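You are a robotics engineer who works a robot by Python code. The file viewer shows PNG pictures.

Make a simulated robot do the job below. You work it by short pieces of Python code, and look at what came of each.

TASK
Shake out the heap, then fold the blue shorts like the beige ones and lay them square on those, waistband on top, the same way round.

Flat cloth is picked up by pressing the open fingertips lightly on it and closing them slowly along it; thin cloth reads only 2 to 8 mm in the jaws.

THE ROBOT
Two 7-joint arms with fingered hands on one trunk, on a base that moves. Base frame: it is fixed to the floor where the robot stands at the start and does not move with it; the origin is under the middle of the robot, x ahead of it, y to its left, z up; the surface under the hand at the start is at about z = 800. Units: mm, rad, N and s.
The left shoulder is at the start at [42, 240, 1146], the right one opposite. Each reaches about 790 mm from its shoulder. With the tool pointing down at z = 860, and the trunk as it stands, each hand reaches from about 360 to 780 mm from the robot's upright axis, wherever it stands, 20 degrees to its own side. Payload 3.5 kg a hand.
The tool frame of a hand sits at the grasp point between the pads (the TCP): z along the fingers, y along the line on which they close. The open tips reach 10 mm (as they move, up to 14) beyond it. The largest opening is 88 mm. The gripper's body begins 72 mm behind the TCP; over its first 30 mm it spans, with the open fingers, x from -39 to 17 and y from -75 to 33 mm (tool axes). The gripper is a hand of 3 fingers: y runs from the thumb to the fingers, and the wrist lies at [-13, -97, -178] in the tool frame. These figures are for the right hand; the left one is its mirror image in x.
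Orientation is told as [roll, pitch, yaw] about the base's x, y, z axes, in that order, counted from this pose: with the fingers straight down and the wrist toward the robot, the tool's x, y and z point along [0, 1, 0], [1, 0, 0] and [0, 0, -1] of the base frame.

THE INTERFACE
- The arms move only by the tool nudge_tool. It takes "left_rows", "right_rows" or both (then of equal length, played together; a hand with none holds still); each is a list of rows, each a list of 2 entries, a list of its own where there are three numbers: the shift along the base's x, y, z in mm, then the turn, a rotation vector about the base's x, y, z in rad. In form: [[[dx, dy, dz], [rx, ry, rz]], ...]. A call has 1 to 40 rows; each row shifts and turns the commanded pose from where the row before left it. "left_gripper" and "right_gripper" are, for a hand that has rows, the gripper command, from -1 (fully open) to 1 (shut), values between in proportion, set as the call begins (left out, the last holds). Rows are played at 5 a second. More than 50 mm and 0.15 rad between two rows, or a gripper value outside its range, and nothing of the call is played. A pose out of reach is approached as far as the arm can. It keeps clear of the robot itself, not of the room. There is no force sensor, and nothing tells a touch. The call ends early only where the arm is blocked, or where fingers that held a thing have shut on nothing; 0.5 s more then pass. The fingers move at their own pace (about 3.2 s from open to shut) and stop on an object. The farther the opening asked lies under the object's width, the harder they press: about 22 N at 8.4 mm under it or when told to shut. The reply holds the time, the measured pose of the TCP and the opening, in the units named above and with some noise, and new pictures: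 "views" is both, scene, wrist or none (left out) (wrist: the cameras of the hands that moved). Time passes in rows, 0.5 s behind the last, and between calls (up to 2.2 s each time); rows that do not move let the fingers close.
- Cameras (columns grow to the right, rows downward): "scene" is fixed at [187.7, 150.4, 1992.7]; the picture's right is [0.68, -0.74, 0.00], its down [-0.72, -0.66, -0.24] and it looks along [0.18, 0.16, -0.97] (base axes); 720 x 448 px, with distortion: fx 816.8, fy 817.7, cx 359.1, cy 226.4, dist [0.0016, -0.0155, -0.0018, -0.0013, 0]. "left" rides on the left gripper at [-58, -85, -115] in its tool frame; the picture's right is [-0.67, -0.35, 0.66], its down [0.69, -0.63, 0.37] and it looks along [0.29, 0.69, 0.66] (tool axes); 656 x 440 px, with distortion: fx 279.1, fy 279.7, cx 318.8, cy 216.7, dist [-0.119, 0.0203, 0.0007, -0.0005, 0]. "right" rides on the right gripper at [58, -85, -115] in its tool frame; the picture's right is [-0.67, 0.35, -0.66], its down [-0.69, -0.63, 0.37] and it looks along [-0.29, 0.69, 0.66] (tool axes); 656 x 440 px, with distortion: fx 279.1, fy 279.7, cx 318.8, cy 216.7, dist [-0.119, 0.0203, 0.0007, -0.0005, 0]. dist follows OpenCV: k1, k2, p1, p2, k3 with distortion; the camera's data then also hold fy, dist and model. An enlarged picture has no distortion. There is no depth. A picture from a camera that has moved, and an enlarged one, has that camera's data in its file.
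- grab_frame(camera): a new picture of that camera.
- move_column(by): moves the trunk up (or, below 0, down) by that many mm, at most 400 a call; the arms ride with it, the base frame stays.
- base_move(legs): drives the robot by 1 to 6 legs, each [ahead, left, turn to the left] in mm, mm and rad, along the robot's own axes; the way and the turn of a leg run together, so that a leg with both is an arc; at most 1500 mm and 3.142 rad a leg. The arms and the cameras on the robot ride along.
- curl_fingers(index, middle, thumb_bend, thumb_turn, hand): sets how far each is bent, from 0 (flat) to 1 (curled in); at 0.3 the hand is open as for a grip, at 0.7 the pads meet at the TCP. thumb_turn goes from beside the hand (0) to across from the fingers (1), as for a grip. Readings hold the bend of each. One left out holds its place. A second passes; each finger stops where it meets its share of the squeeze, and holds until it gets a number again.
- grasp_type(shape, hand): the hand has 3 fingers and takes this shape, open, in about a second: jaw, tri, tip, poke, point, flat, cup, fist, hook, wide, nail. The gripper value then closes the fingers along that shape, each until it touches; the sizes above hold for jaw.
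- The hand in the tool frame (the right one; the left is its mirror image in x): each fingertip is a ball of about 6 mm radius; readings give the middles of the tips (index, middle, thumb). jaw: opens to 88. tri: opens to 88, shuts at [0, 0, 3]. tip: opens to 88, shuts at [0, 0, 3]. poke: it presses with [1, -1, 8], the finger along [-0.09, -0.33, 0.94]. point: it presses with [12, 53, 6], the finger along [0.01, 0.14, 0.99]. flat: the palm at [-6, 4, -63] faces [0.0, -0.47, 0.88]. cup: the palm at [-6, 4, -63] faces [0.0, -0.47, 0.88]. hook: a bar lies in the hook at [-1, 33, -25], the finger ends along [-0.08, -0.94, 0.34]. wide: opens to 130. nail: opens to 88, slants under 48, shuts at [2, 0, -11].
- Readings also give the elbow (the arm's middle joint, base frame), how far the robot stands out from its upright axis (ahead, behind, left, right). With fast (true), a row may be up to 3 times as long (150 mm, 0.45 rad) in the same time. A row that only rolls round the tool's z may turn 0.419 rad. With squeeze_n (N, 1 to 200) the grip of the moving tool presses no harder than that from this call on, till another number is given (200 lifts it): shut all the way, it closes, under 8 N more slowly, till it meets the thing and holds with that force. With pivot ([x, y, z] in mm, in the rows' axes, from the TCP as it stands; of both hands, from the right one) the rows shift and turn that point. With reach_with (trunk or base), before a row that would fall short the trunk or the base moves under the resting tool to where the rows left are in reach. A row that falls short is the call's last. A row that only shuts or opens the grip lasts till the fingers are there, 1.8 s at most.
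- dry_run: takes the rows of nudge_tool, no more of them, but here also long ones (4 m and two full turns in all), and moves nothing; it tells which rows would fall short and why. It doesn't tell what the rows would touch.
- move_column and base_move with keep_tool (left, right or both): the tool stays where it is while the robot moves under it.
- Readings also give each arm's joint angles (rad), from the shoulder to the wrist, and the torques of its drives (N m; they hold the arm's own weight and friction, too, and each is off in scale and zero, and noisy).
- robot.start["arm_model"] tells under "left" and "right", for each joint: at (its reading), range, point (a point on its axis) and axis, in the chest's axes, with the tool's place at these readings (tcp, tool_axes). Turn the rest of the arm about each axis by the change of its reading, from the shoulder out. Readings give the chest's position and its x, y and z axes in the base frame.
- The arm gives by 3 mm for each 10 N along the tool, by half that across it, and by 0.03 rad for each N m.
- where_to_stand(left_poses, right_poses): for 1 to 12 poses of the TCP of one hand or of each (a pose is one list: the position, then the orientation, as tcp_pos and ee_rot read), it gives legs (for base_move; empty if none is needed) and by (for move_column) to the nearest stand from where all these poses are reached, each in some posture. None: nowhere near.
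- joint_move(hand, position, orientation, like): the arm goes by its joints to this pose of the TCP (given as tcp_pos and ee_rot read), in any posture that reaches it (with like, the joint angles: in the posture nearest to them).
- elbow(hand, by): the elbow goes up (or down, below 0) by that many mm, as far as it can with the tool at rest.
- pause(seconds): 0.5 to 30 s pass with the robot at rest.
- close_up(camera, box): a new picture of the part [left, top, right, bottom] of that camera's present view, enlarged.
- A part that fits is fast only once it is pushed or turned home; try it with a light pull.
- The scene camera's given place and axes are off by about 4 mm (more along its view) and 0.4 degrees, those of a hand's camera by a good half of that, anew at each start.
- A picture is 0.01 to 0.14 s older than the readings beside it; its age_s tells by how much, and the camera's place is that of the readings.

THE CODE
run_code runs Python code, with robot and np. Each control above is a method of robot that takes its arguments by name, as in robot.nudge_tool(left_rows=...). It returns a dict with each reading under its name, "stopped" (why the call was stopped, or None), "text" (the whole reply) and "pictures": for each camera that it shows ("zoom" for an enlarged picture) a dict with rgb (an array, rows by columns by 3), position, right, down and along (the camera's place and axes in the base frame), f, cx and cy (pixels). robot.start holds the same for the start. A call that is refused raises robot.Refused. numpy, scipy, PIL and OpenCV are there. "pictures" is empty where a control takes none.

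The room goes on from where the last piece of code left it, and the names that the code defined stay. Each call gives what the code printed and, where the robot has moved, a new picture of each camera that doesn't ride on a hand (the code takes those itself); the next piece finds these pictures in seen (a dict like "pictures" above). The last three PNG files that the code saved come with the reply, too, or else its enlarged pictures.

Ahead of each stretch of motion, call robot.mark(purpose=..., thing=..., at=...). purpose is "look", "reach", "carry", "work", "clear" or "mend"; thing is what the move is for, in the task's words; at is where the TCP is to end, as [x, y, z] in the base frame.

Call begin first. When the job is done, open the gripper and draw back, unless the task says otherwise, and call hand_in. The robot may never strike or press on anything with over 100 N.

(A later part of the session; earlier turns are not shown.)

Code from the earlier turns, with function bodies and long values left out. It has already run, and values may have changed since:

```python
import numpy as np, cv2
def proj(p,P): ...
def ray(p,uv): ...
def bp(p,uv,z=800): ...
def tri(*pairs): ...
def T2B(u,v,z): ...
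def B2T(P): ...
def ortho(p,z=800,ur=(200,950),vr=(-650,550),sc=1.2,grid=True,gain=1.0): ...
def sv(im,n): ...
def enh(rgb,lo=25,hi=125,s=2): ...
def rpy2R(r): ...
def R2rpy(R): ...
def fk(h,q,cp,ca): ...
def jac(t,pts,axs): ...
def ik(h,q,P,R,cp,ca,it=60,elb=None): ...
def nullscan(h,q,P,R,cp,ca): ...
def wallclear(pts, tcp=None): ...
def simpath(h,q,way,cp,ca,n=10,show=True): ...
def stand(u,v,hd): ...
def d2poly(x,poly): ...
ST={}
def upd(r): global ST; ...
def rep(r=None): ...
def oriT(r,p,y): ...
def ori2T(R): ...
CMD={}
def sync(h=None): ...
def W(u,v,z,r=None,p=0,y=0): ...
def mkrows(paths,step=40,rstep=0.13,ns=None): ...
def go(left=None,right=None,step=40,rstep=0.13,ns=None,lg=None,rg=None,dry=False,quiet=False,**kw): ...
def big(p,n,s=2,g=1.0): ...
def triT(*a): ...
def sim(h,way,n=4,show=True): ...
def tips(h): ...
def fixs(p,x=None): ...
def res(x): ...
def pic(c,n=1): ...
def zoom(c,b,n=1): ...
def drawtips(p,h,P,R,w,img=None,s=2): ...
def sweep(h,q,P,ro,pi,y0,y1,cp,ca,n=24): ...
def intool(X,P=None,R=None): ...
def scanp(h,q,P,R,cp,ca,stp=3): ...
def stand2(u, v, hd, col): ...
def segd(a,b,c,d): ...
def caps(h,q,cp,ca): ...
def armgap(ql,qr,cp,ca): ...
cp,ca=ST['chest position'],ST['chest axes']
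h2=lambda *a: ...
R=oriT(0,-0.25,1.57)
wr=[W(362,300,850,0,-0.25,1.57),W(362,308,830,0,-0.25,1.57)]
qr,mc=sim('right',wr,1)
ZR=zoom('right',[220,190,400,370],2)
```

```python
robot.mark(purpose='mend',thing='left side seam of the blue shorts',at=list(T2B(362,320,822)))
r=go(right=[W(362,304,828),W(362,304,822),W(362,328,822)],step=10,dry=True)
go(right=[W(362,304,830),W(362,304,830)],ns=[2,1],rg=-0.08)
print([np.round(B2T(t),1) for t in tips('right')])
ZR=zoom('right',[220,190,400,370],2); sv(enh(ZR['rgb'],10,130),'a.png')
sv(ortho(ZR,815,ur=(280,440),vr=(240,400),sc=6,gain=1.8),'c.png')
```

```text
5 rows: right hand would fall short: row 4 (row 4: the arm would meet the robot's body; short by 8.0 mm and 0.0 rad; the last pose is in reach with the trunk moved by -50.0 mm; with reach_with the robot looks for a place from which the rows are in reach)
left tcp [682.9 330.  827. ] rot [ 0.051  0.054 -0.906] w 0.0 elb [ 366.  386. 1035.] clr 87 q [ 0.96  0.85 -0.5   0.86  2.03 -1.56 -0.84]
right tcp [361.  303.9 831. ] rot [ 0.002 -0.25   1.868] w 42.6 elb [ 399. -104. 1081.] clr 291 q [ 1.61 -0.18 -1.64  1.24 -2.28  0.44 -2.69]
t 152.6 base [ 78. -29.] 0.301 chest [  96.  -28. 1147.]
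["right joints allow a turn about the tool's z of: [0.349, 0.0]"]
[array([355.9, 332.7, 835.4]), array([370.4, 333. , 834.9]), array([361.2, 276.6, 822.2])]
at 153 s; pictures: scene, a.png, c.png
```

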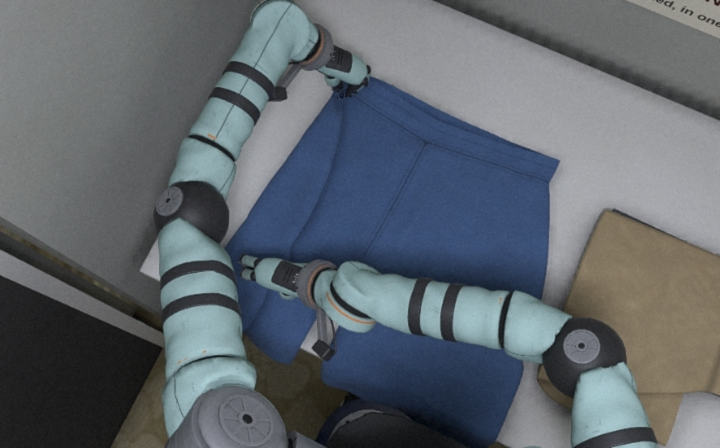

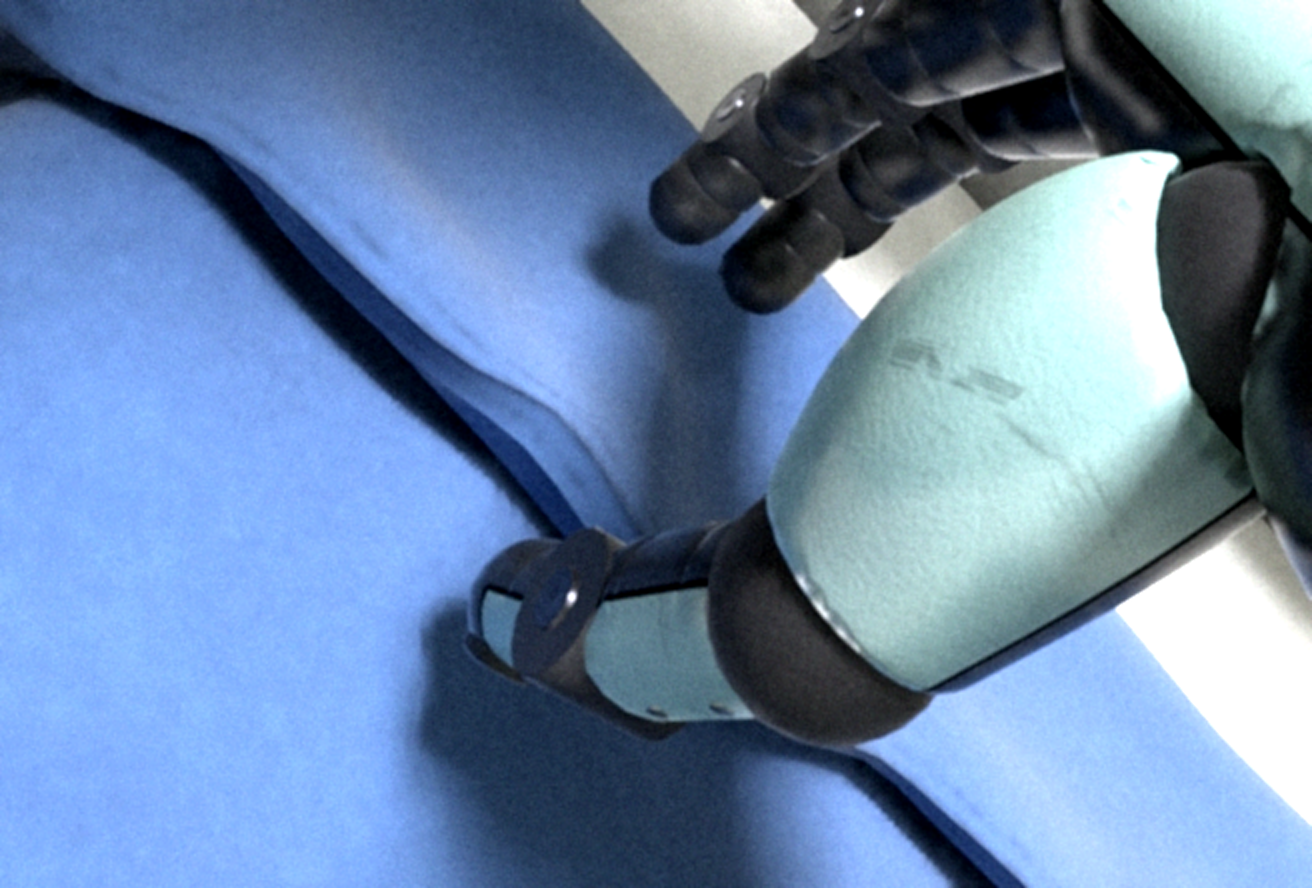

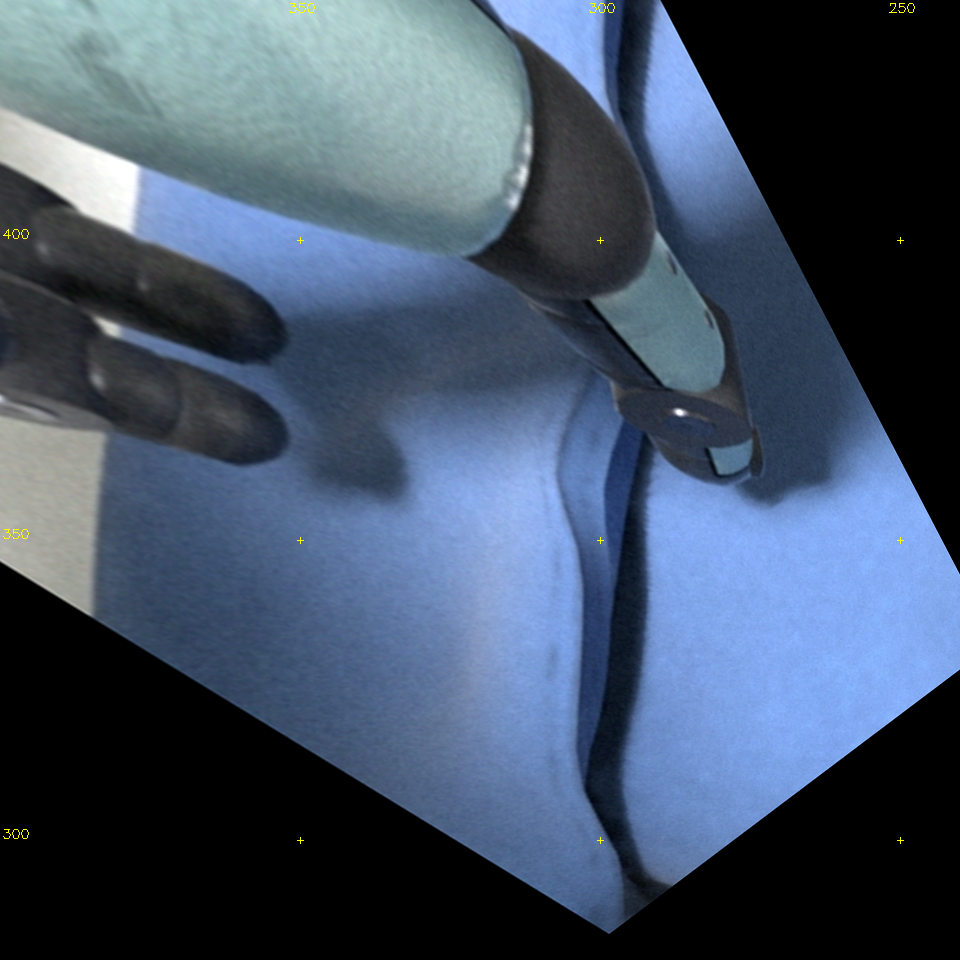

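```python
for p,ve in [(-0.35,328),(-0.42,330),(-0.35,322)]:
    R=oriT(0,p,1.57); th=B2T(R@np.array(ST['right_fingertips'][2])); z=811.5-th[2]-1.0
    wr=[W(360,302,z,0,p,1.57),W(360,ve,z,0,p,1.57)]
    print(p,ve,np.round(th,1),z); r=go(right=wr+[W(360,ve-3,z-4)],step=7,dry=True)
    if 'every row' in r['text']: break
if 'every row' in r['text']:
    go(right=wr,step=7)
    print([np.round(B2T(t),1) for t in tips('right')])
    ZR=zoom('right',[220,190,400,370],2); sv(enh(ZR['rgb'],10,130),'a.png')
```

```text
-0.35 328 [  0.2 -26.3 -11.5] 822.0320379570967
7 rows: every row is in reach
left tcp [682.9 329.9 827.2] rot [ 0.051  0.054 -0.906] w 0.0 elb [ 367.  386. 1035.] clr 87 q [ 0.96  0.85 -0.5   0.86  2.03 -1.56 -0.84]
right tcp [359.1 327.4 823.3] rot [ 0.004 -0.347  1.866] w 49.0 elb [ 381. -101. 1043.] clr 278 q [ 1.45 -0.24 -1.57  1.13 -2.34  0.39 -2.81]
t 154.5 base [ 78. -29.] 0.301 chest [  96.  -28. 1147.]
["right joints allow a turn about the tool's z of: [0.175, 0.0]"]
[array([354. , 355.7, 830.5]), array([368. , 356.8, 830.4]), array([359.1, 298.5, 810.2])]
at 155 s; pictures: scene, a.png
```

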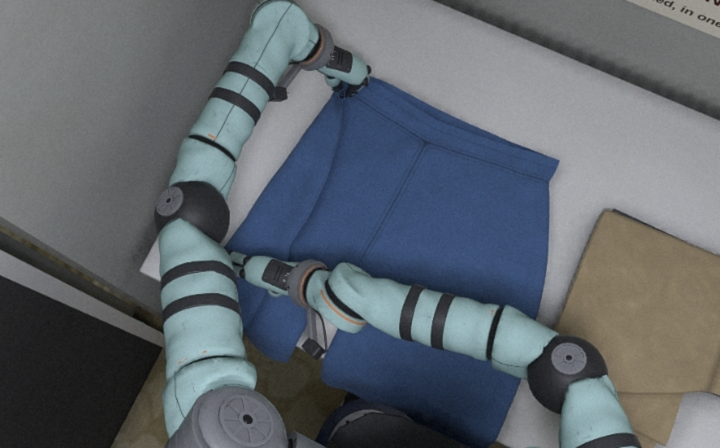

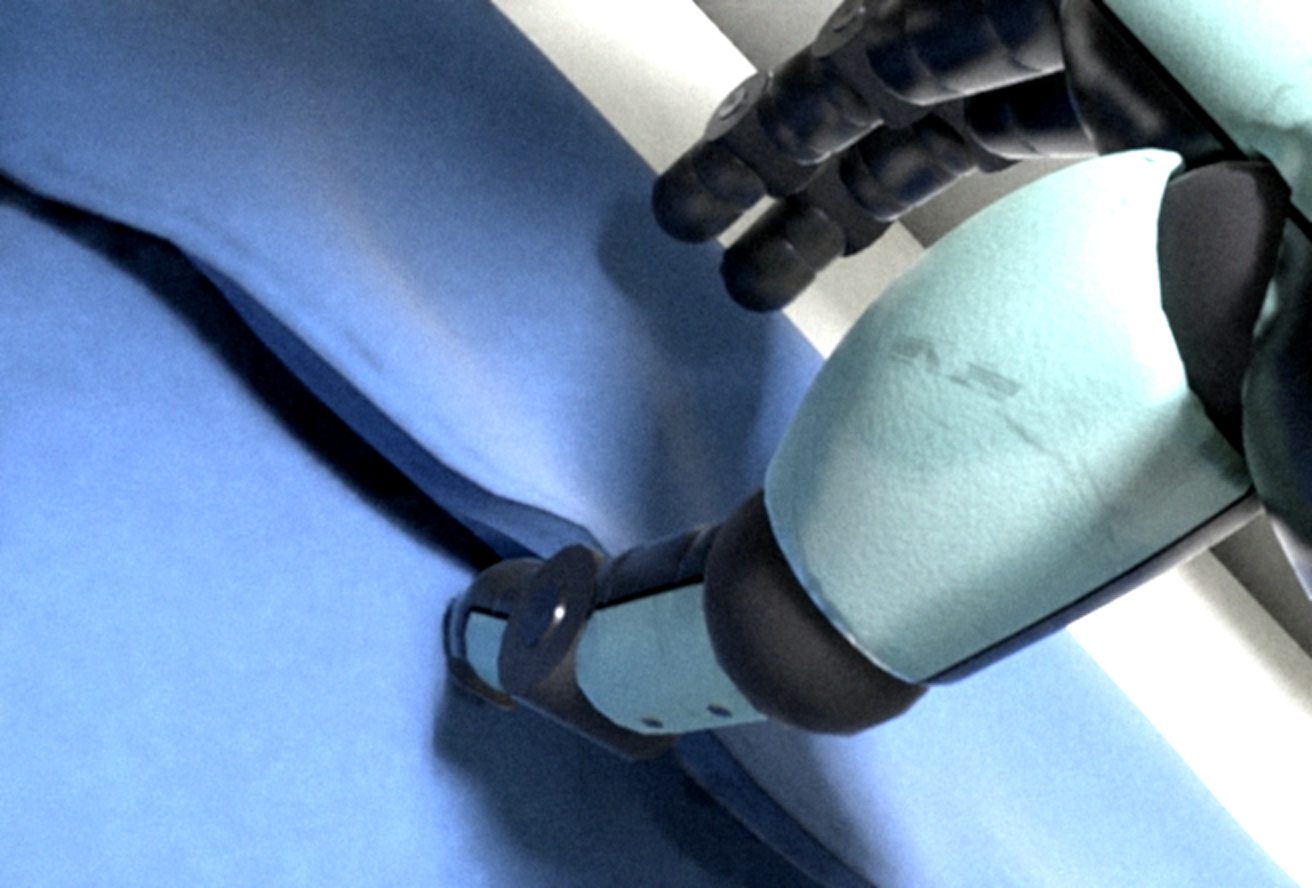

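```python
P,R=CMD['right']; t=B2T(P)
go(right=[W(t[0],t[1]-2,t[2]-6.5),W(t[0],t[1]-2,t[2]-6.5)],ns=[9,1],rg=1)
print(ST['right_bend'],ST['right_fingertips'],[np.round(B2T(t),1) for t in tips('right')])
ZR=zoom('right',[220,190,400,370],2); sv(enh(ZR['rgb'],10,130),'a.png')
```

```text
left tcp [682.9 330.  827. ] rot [ 0.051  0.054 -0.906] w 0.0 elb [ 366.  386. 1035.] clr 87 q [ 0.96  0.85 -0.5   0.86  2.04 -1.56 -0.84]
right tcp [359.7 326.2 817. ] rot [ 0.004 -0.349  1.866] w 0.0 elb [ 383.  -99. 1045.] clr 279 q [ 1.48 -0.25 -1.6   1.12 -2.35  0.35 -2.74]
t 159.2 base [ 78. -29.] 0.303 chest [  97.  -28. 1146.]
["right joints allow a turn about the tool's z of: [0.175, 0.0]"]
[0.67, 0.71, 0.7, 1.0] [[5.6, 5.8, 4.0], [-10.0, 0.6, 3.5], [0.3, -5.1, 4.1]] [array([354.1, 333. , 815.2]), array([369.7, 328. , 813.9]), array([359.4, 322.8, 811.4])]
at 159 s; pictures: scene, a.png
```

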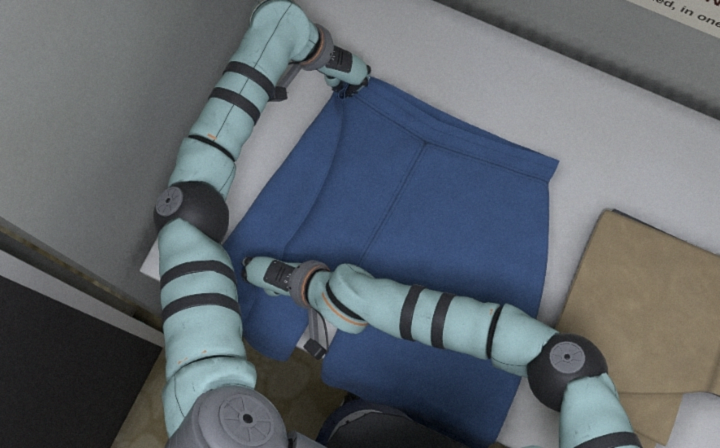

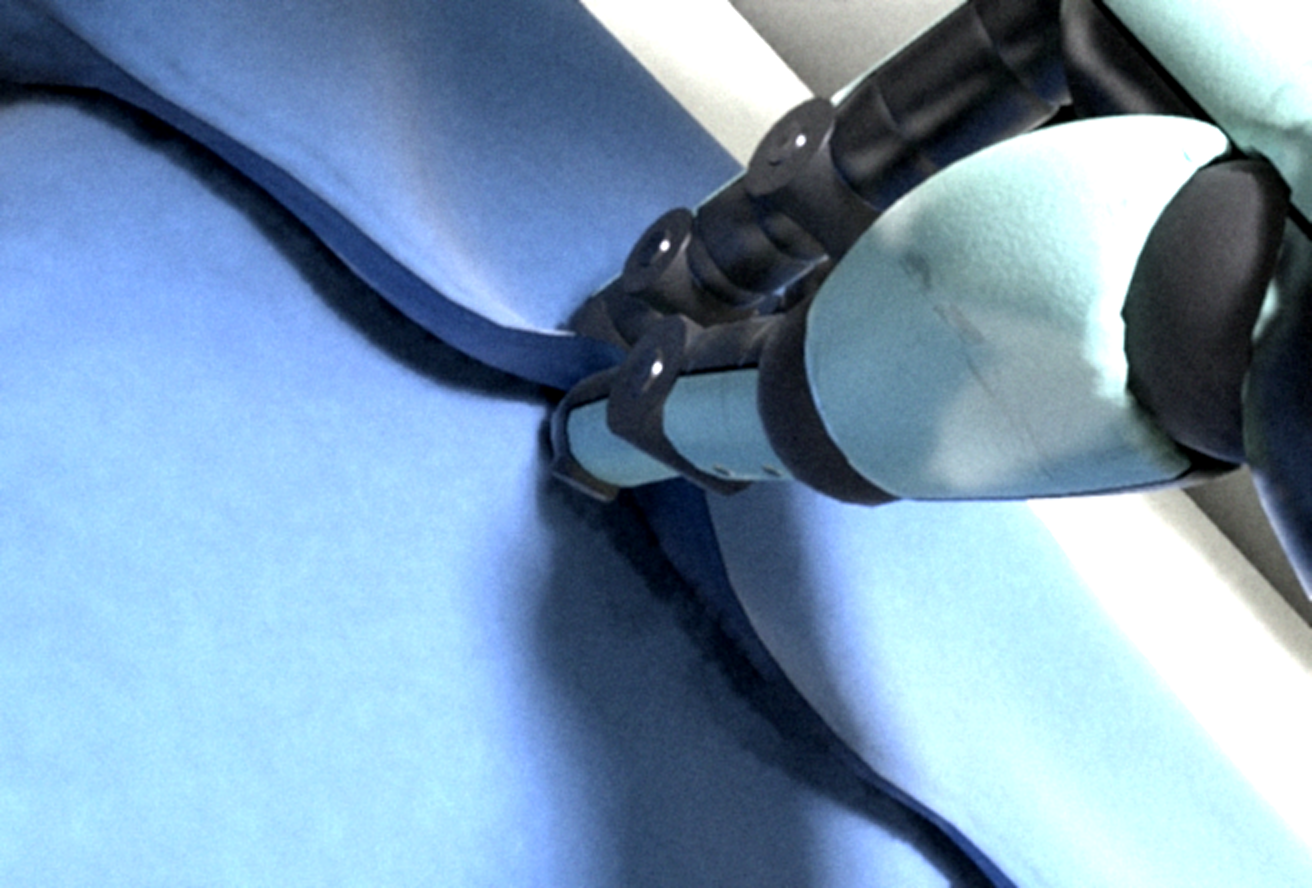

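```python
wl=[W(686,318,862,0.05,0.05,-1.2),W(692,272,920,0.05,0.05,-1.2),W(697,200,955,0.05,0.05,-1.2),W(700,120,945,0.05,0.08,-1.2),W(702,50,895,0.05,0.1,-1.2),W(702,8,845,0.05,0.1,-1.2)]
wr=[W(362,300,868,0,-0.35,1.57),W(364,225,940,0,-0.35,1.57),W(365,140,985,0,-0.35,1.57),W(364,55,970,0,-0.35,1.5),W(362,-22,912,0,-0.35,1.45),W(360,-66,850,0,-0.35,1.4)]
def sim2(wl,wr,n=2):
    cp,ca=ST['chest position'],ST['chest axes']; ql=ST['left_joint angles']; qr=ST['right_joint angles']
    for a,b in zip(wl,wr):
        ql,m1=simpath('left',ql,[a],cp,ca,n,False); qr,m2=simpath('right',qr,[b],cp,ca,n,False)
        pl=fk('left',ql,cp,ca)[2]; pr=fk('right',qr,cp,ca)[2]
        print(np.round(B2T(pl[3])),np.round(B2T(pr[3])),'wall',round(m1),round(m2),'gap',round(armgap(ql,qr,cp,ca)),'d',round(np.linalg.norm(a[0]-b[0])),np.round(ql,1),np.round(qr,1))
sim2(wl,wr)
r=go(left=wl,right=wr,step=22,dry=True)
```

```text
[ 370.  390. 1046.] [ 412. -129. 1068.] wall 87 291 gap 66 d 325 [ 1.   0.9 -0.5  0.9  2.1 -1.6 -0.7] [ 1.5 -0.1 -1.5  1.4 -2.4  0.5 -2.7]
[ 380.  389. 1067.] [ 449. -203. 1110.] wall 94 306 gap 71 d 332 [ 1.1  0.9 -0.6  1.1  2.1 -1.6 -0.5] [ 1.6  0.2 -1.4  1.8 -2.5  0.7 -2.6]
[ 400.  367. 1080.] [ 458. -286. 1145.] wall 118 274 gap 99 d 339 [ 1.2  0.8 -0.6  1.2  2.  -1.6 -0.3] [ 1.6  0.5 -1.4  2.1 -2.4  0.7 -2.6]
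[ 422.  326. 1077.] [ 437. -374. 1133.] wall 150 186 gap 152 d 343 [ 1.2  0.7 -0.7  1.2  1.9 -1.6 -0.2] [ 1.5  0.8 -1.4  2.4 -2.6  0.7 -2.6]
[ 433.  274. 1056.] [ 386. -455. 1101.] wall 196 105 gap 211 d 348 [ 1.3  0.5 -0.8  1.1  1.8 -1.5 -0.2] [ 1.3  1.  -1.5  2.5 -2.7  0.6 -2.6]
[ 433.  234. 1038.] [ 339. -492. 1070.] wall 242 68 gap 235 d 350 [ 1.2  0.4 -0.8  0.9  1.6 -1.3 -0.3] [ 1.   1.1 -1.5  2.4 -2.9  0.5 -2.6]
26 rows: every row is in reach
at 159 s; pictures: scene
```

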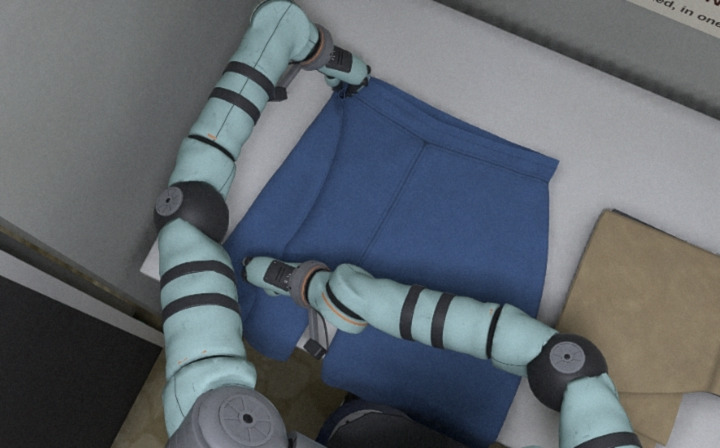

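```python
robot.mark(purpose='work',thing='fold the blue shorts lengthwise',at=list(T2B(358,-78,825)))
go(left=wl[:3],right=wr[:3],step=[14,22,22])
print(ST['right_fingertips'])
big(pic('right'),'a.png',g=1.7); big(pic('left'),'b.png',g=1.6)
```

```text
left tcp [695.7 199.4 955.5] rot [ 0.051  0.054 -0.906] w 0.0 elb [ 397.  369. 1081.] clr 130 q [ 1.17  0.86 -0.61  1.2   2.03 -1.64 -0.3 ]
right tcp [364.6 139.8 985.6] rot [ 0.004 -0.349  1.866] w 0.0 elb [ 457. -285. 1167.] clr 274 q [ 1.7   0.51 -1.43  2.13 -2.45  0.65 -2.5 ]
t 163.2 base [ 78. -29.] 0.301 chest [  97.  -29. 1146.]
["left joints allow a turn about the tool's z of: [0.698, -2.443]", "right joints allow a turn about the tool's z of: [0.349, -0.175]"]
[[5.6, 5.8, 4.0], [-10.0, 0.6, 3.5], [0.3, -5.1, 4.1]]
at 164 s; pictures: scene, a.png, b.png
```

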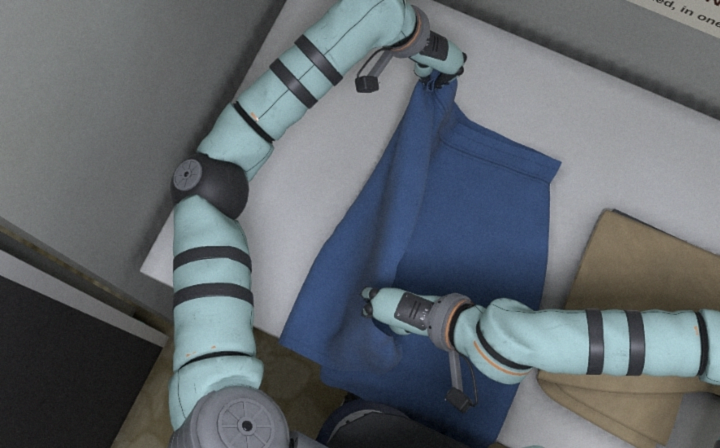

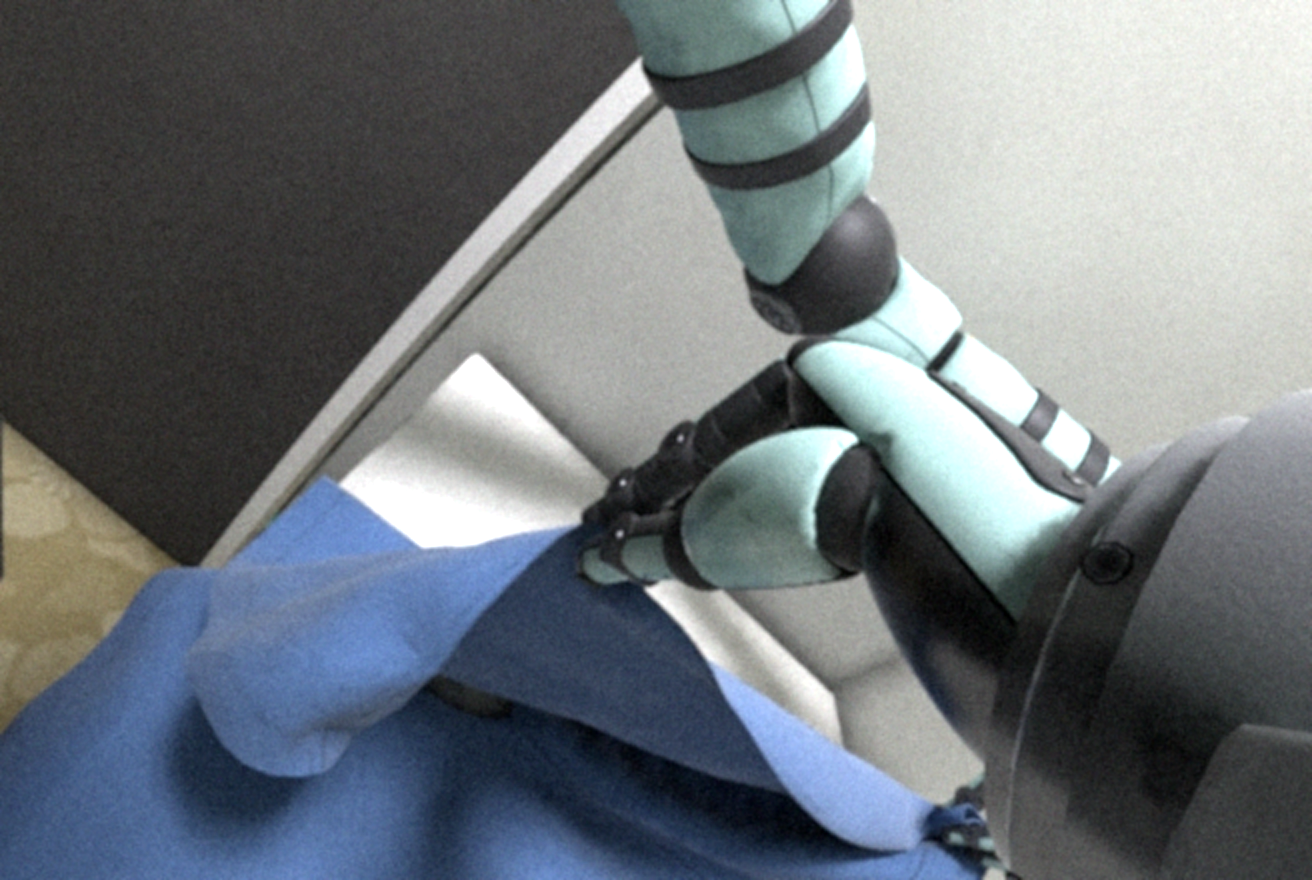

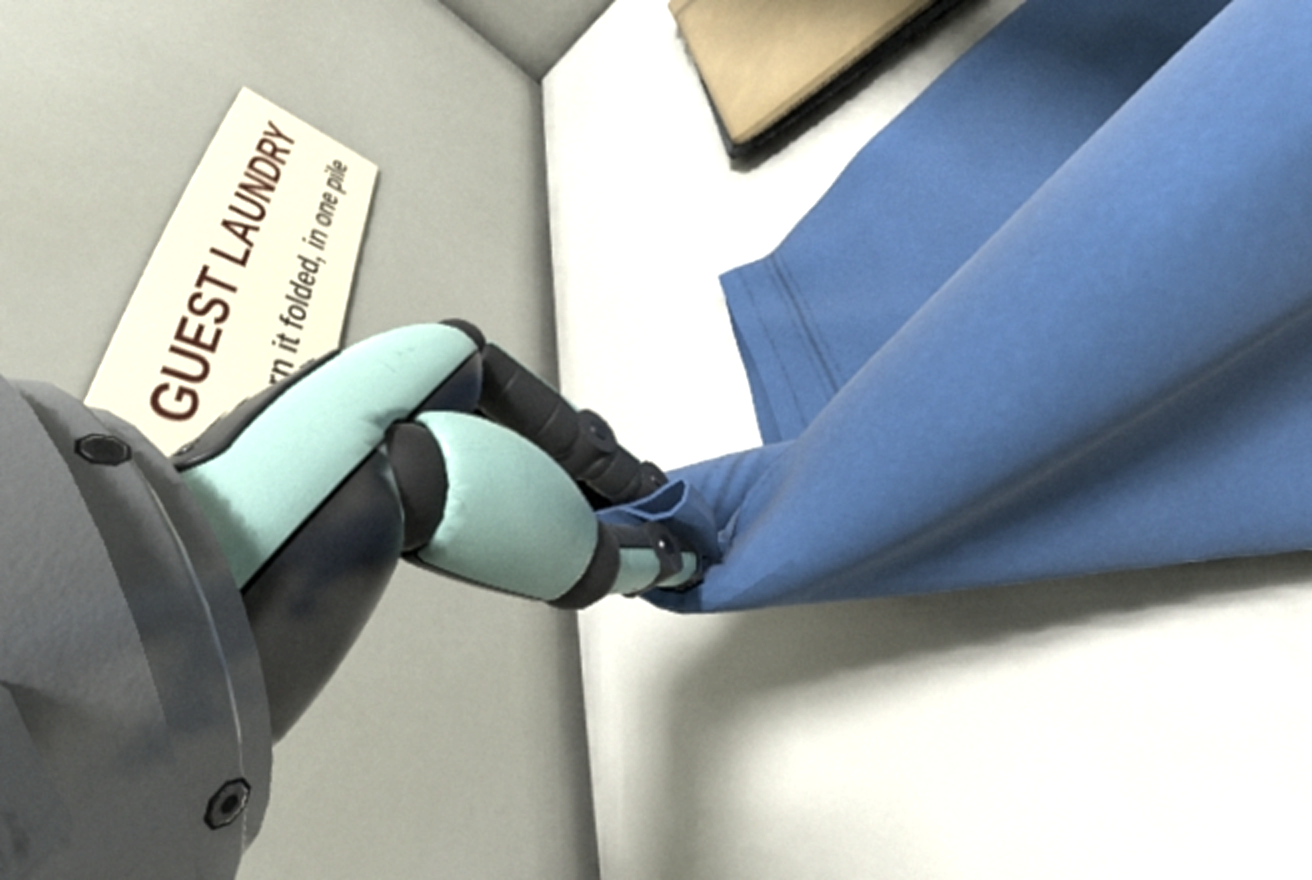

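```python
ZS=zoom('scene',[270,230,470,420],3); sv(enh(ZS['rgb'],10,130),'a.png')
ZR=zoom('right',[60,220,330,440],3); sv(enh(ZR['rgb'],10,120),'b.png')
sv(ortho(pic('scene',2),808,ur=(200,800),vr=(-150,400),sc=1.8,gain=1.6),'c.png')
```

```text
at 164 s; pictures: a.png, b.png, c.png
```

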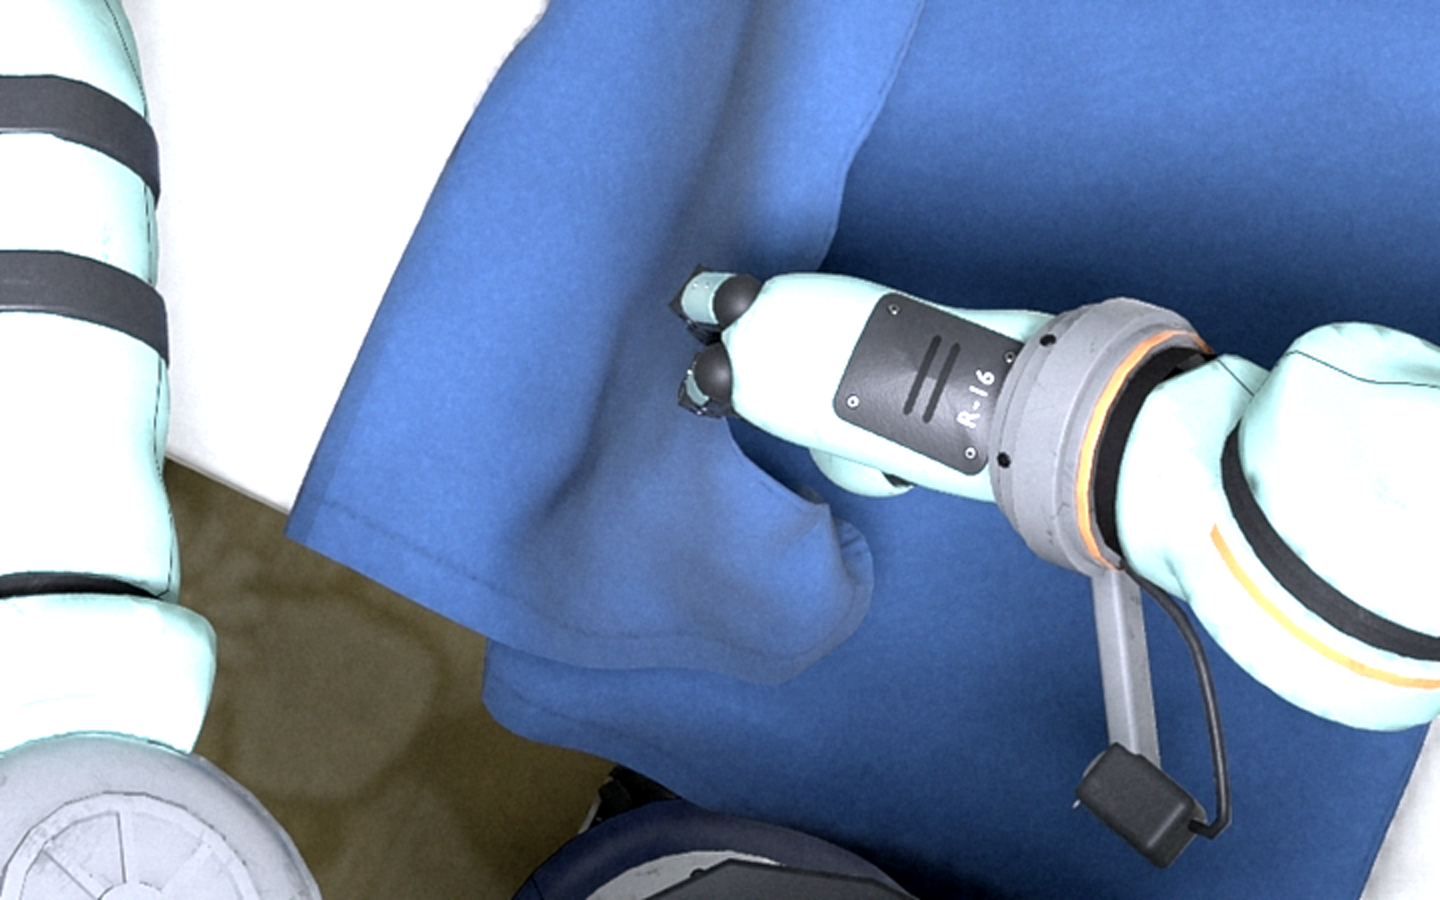

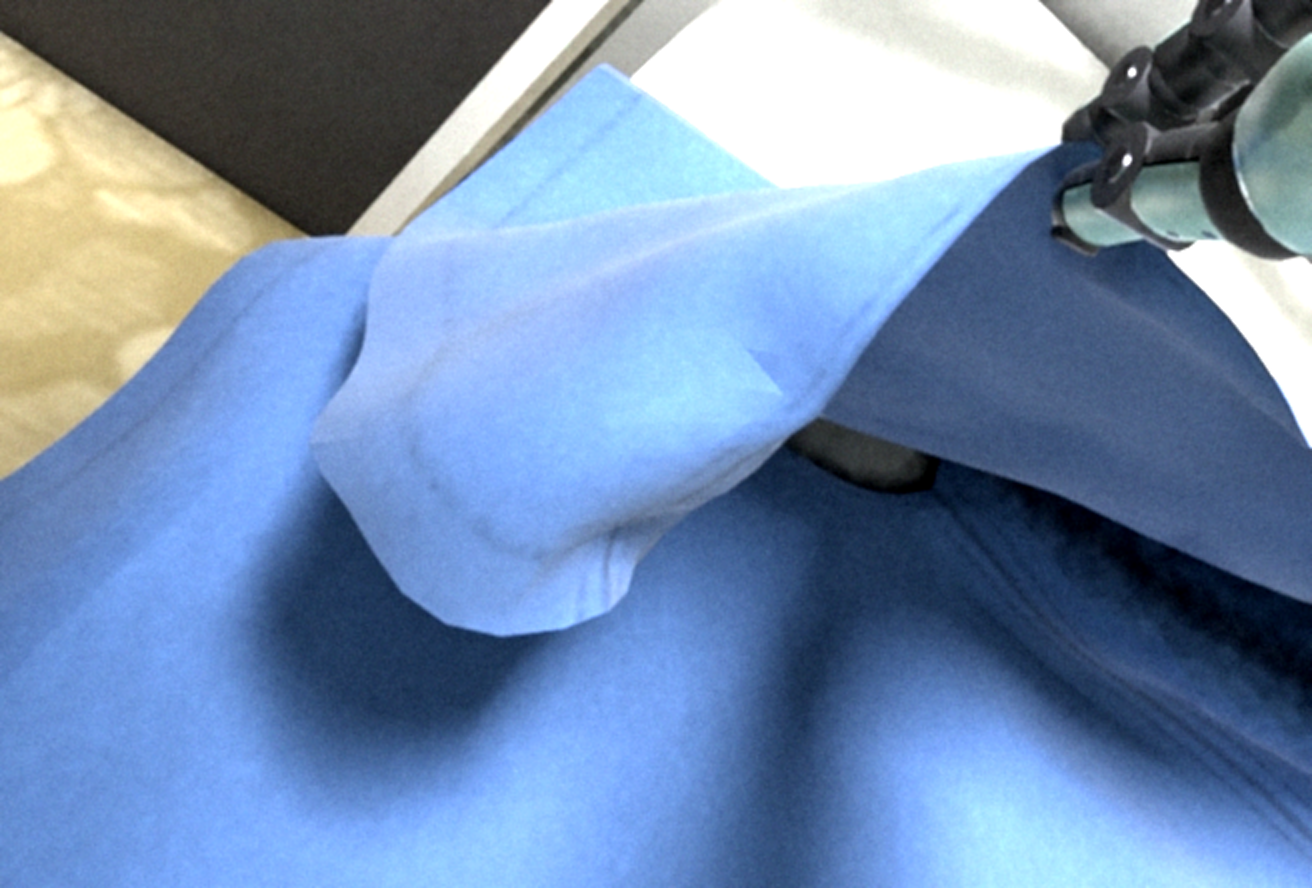

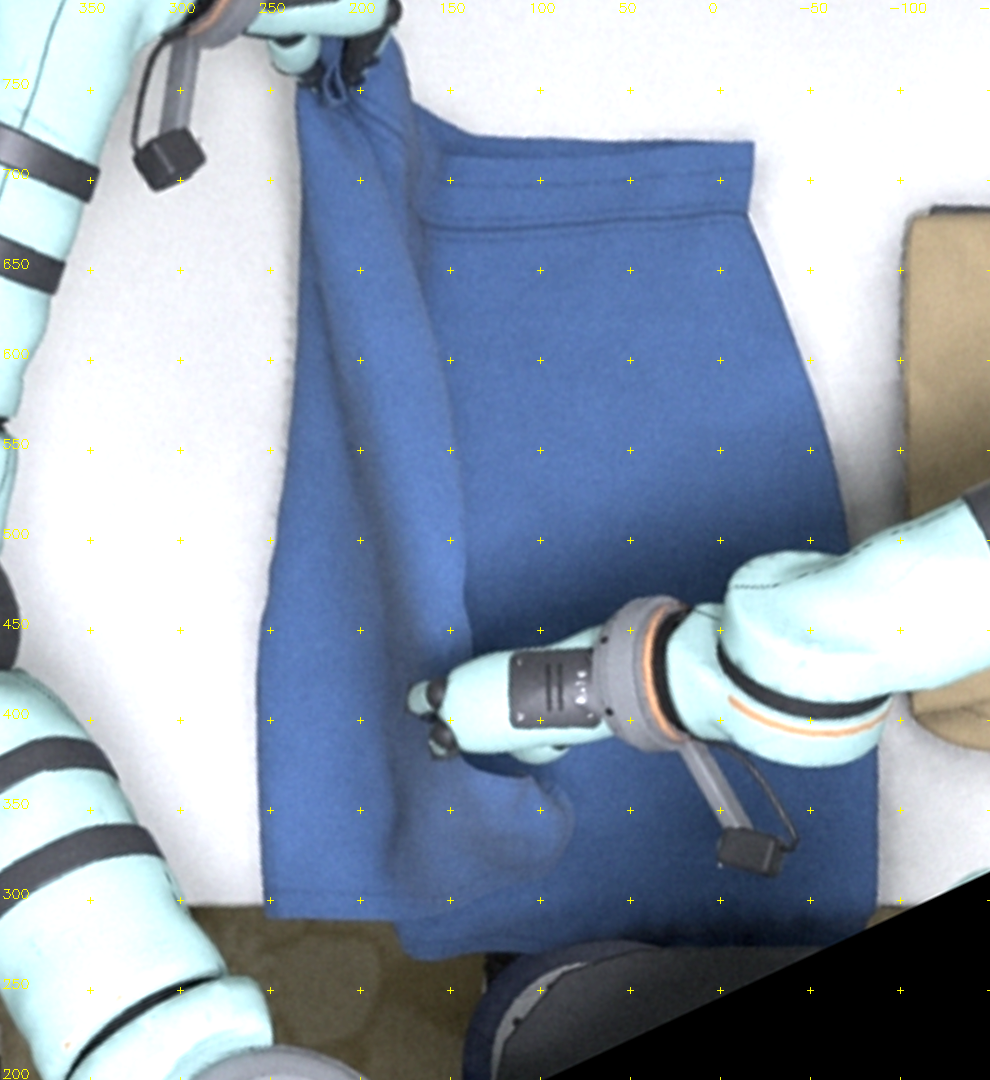

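```python
import inspect
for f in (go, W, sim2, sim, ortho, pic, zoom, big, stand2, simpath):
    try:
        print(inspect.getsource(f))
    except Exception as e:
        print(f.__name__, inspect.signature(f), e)
print(wl); print(wr)
p=pic('scene','s')
big(p,'a.png')
```

```text
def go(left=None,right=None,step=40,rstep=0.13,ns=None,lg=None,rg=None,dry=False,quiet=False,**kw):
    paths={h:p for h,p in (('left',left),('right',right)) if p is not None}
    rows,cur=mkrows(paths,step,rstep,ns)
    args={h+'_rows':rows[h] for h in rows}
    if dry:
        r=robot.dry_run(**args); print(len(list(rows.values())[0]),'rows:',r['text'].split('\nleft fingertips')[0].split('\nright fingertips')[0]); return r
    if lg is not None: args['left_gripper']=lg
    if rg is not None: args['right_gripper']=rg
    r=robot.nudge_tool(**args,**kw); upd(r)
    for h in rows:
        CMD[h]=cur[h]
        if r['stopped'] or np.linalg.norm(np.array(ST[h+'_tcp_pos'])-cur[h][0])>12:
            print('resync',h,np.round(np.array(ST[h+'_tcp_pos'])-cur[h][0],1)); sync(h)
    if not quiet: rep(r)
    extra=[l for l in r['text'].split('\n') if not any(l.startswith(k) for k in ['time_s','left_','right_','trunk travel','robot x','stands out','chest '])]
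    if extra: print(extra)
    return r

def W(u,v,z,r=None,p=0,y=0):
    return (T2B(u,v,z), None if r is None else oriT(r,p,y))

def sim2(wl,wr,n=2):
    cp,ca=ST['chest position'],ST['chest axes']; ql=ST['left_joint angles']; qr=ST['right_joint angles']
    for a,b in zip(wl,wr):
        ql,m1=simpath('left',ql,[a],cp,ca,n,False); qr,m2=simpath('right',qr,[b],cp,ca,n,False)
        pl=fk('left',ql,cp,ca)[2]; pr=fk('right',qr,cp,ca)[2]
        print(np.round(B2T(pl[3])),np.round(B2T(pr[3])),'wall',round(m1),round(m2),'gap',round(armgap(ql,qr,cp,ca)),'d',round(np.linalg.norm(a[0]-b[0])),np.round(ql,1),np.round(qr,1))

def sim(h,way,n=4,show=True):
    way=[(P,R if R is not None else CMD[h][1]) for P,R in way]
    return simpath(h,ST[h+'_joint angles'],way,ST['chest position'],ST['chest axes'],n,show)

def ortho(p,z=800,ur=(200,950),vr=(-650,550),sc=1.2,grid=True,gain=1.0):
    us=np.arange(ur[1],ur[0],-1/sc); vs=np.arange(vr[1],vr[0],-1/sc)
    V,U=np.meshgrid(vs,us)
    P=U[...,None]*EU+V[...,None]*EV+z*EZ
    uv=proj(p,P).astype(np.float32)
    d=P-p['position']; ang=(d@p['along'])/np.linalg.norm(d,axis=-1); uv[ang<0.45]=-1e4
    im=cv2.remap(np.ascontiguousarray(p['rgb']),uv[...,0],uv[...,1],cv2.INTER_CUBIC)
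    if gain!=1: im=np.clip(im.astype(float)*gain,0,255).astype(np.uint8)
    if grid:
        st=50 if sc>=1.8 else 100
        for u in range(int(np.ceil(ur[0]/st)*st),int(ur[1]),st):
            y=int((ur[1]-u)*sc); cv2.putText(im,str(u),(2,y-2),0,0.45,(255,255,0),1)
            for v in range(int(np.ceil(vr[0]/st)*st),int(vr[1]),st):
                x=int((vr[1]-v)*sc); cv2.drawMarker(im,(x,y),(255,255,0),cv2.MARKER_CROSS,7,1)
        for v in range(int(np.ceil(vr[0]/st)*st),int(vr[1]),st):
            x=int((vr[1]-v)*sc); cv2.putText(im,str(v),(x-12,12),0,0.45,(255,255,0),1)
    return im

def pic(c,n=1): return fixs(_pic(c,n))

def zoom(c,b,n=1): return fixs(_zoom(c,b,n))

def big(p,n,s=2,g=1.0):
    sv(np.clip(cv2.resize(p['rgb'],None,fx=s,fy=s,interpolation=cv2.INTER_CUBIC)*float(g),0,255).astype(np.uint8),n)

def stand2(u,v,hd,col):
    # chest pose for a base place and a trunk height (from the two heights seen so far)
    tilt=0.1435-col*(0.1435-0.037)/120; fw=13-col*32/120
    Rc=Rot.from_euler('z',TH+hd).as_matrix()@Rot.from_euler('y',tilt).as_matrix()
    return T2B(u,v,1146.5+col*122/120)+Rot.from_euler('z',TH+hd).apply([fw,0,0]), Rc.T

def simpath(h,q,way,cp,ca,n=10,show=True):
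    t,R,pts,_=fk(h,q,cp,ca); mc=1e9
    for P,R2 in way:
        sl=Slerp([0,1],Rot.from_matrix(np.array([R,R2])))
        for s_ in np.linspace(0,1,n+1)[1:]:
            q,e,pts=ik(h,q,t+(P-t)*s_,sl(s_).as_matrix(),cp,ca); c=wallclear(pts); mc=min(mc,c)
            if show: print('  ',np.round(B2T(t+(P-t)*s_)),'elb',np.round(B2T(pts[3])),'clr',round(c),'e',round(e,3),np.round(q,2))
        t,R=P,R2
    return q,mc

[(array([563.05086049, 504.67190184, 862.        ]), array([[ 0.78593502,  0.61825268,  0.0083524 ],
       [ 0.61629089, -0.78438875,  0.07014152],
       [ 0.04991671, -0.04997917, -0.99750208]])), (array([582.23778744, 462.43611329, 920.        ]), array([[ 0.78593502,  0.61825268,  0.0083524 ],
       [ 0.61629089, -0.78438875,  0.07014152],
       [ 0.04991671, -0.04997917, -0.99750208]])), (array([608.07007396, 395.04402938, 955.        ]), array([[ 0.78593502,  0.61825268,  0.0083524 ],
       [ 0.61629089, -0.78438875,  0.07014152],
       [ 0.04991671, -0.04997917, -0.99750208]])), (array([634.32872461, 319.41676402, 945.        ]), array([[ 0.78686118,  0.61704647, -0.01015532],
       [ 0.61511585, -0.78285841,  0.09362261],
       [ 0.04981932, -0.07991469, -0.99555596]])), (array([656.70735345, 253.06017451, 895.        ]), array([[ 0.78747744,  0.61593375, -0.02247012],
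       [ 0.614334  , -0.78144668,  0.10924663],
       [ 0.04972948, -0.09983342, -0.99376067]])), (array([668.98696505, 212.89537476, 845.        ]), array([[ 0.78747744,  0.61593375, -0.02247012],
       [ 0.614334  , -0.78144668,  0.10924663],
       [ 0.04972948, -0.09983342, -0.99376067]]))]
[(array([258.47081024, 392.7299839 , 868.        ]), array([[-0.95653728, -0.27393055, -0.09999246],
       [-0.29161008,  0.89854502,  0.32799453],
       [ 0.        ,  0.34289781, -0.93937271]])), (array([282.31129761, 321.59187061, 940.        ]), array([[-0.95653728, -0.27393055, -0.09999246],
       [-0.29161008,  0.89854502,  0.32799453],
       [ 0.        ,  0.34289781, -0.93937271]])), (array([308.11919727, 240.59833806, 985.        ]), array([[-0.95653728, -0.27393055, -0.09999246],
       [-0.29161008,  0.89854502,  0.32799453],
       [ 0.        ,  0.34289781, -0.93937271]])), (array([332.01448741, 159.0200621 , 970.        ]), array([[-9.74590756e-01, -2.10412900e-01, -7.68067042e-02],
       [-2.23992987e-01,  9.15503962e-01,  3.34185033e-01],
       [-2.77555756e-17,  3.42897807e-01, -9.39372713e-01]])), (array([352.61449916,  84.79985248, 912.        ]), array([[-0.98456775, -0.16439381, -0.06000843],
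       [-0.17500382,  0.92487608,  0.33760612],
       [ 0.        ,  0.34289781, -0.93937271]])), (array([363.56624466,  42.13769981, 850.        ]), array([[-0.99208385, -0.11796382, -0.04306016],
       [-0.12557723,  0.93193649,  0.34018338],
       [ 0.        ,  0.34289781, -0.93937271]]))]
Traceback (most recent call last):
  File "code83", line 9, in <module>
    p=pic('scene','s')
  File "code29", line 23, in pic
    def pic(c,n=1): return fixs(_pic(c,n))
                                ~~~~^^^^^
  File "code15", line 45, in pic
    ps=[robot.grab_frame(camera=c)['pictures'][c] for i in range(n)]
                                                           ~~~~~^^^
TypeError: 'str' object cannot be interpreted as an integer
at 164 s; pictures: none, as the robot has not moved
```

```python
p=pic('scene',2); big(p,'a.png')
pl=pic('left',2); pr=pic('right',2); big(pl,'b.png',s=1.5); big(pr,'c.png',s=1.5)
```

```text
at 164 s; pictures: a.png, b.png, c.png
```

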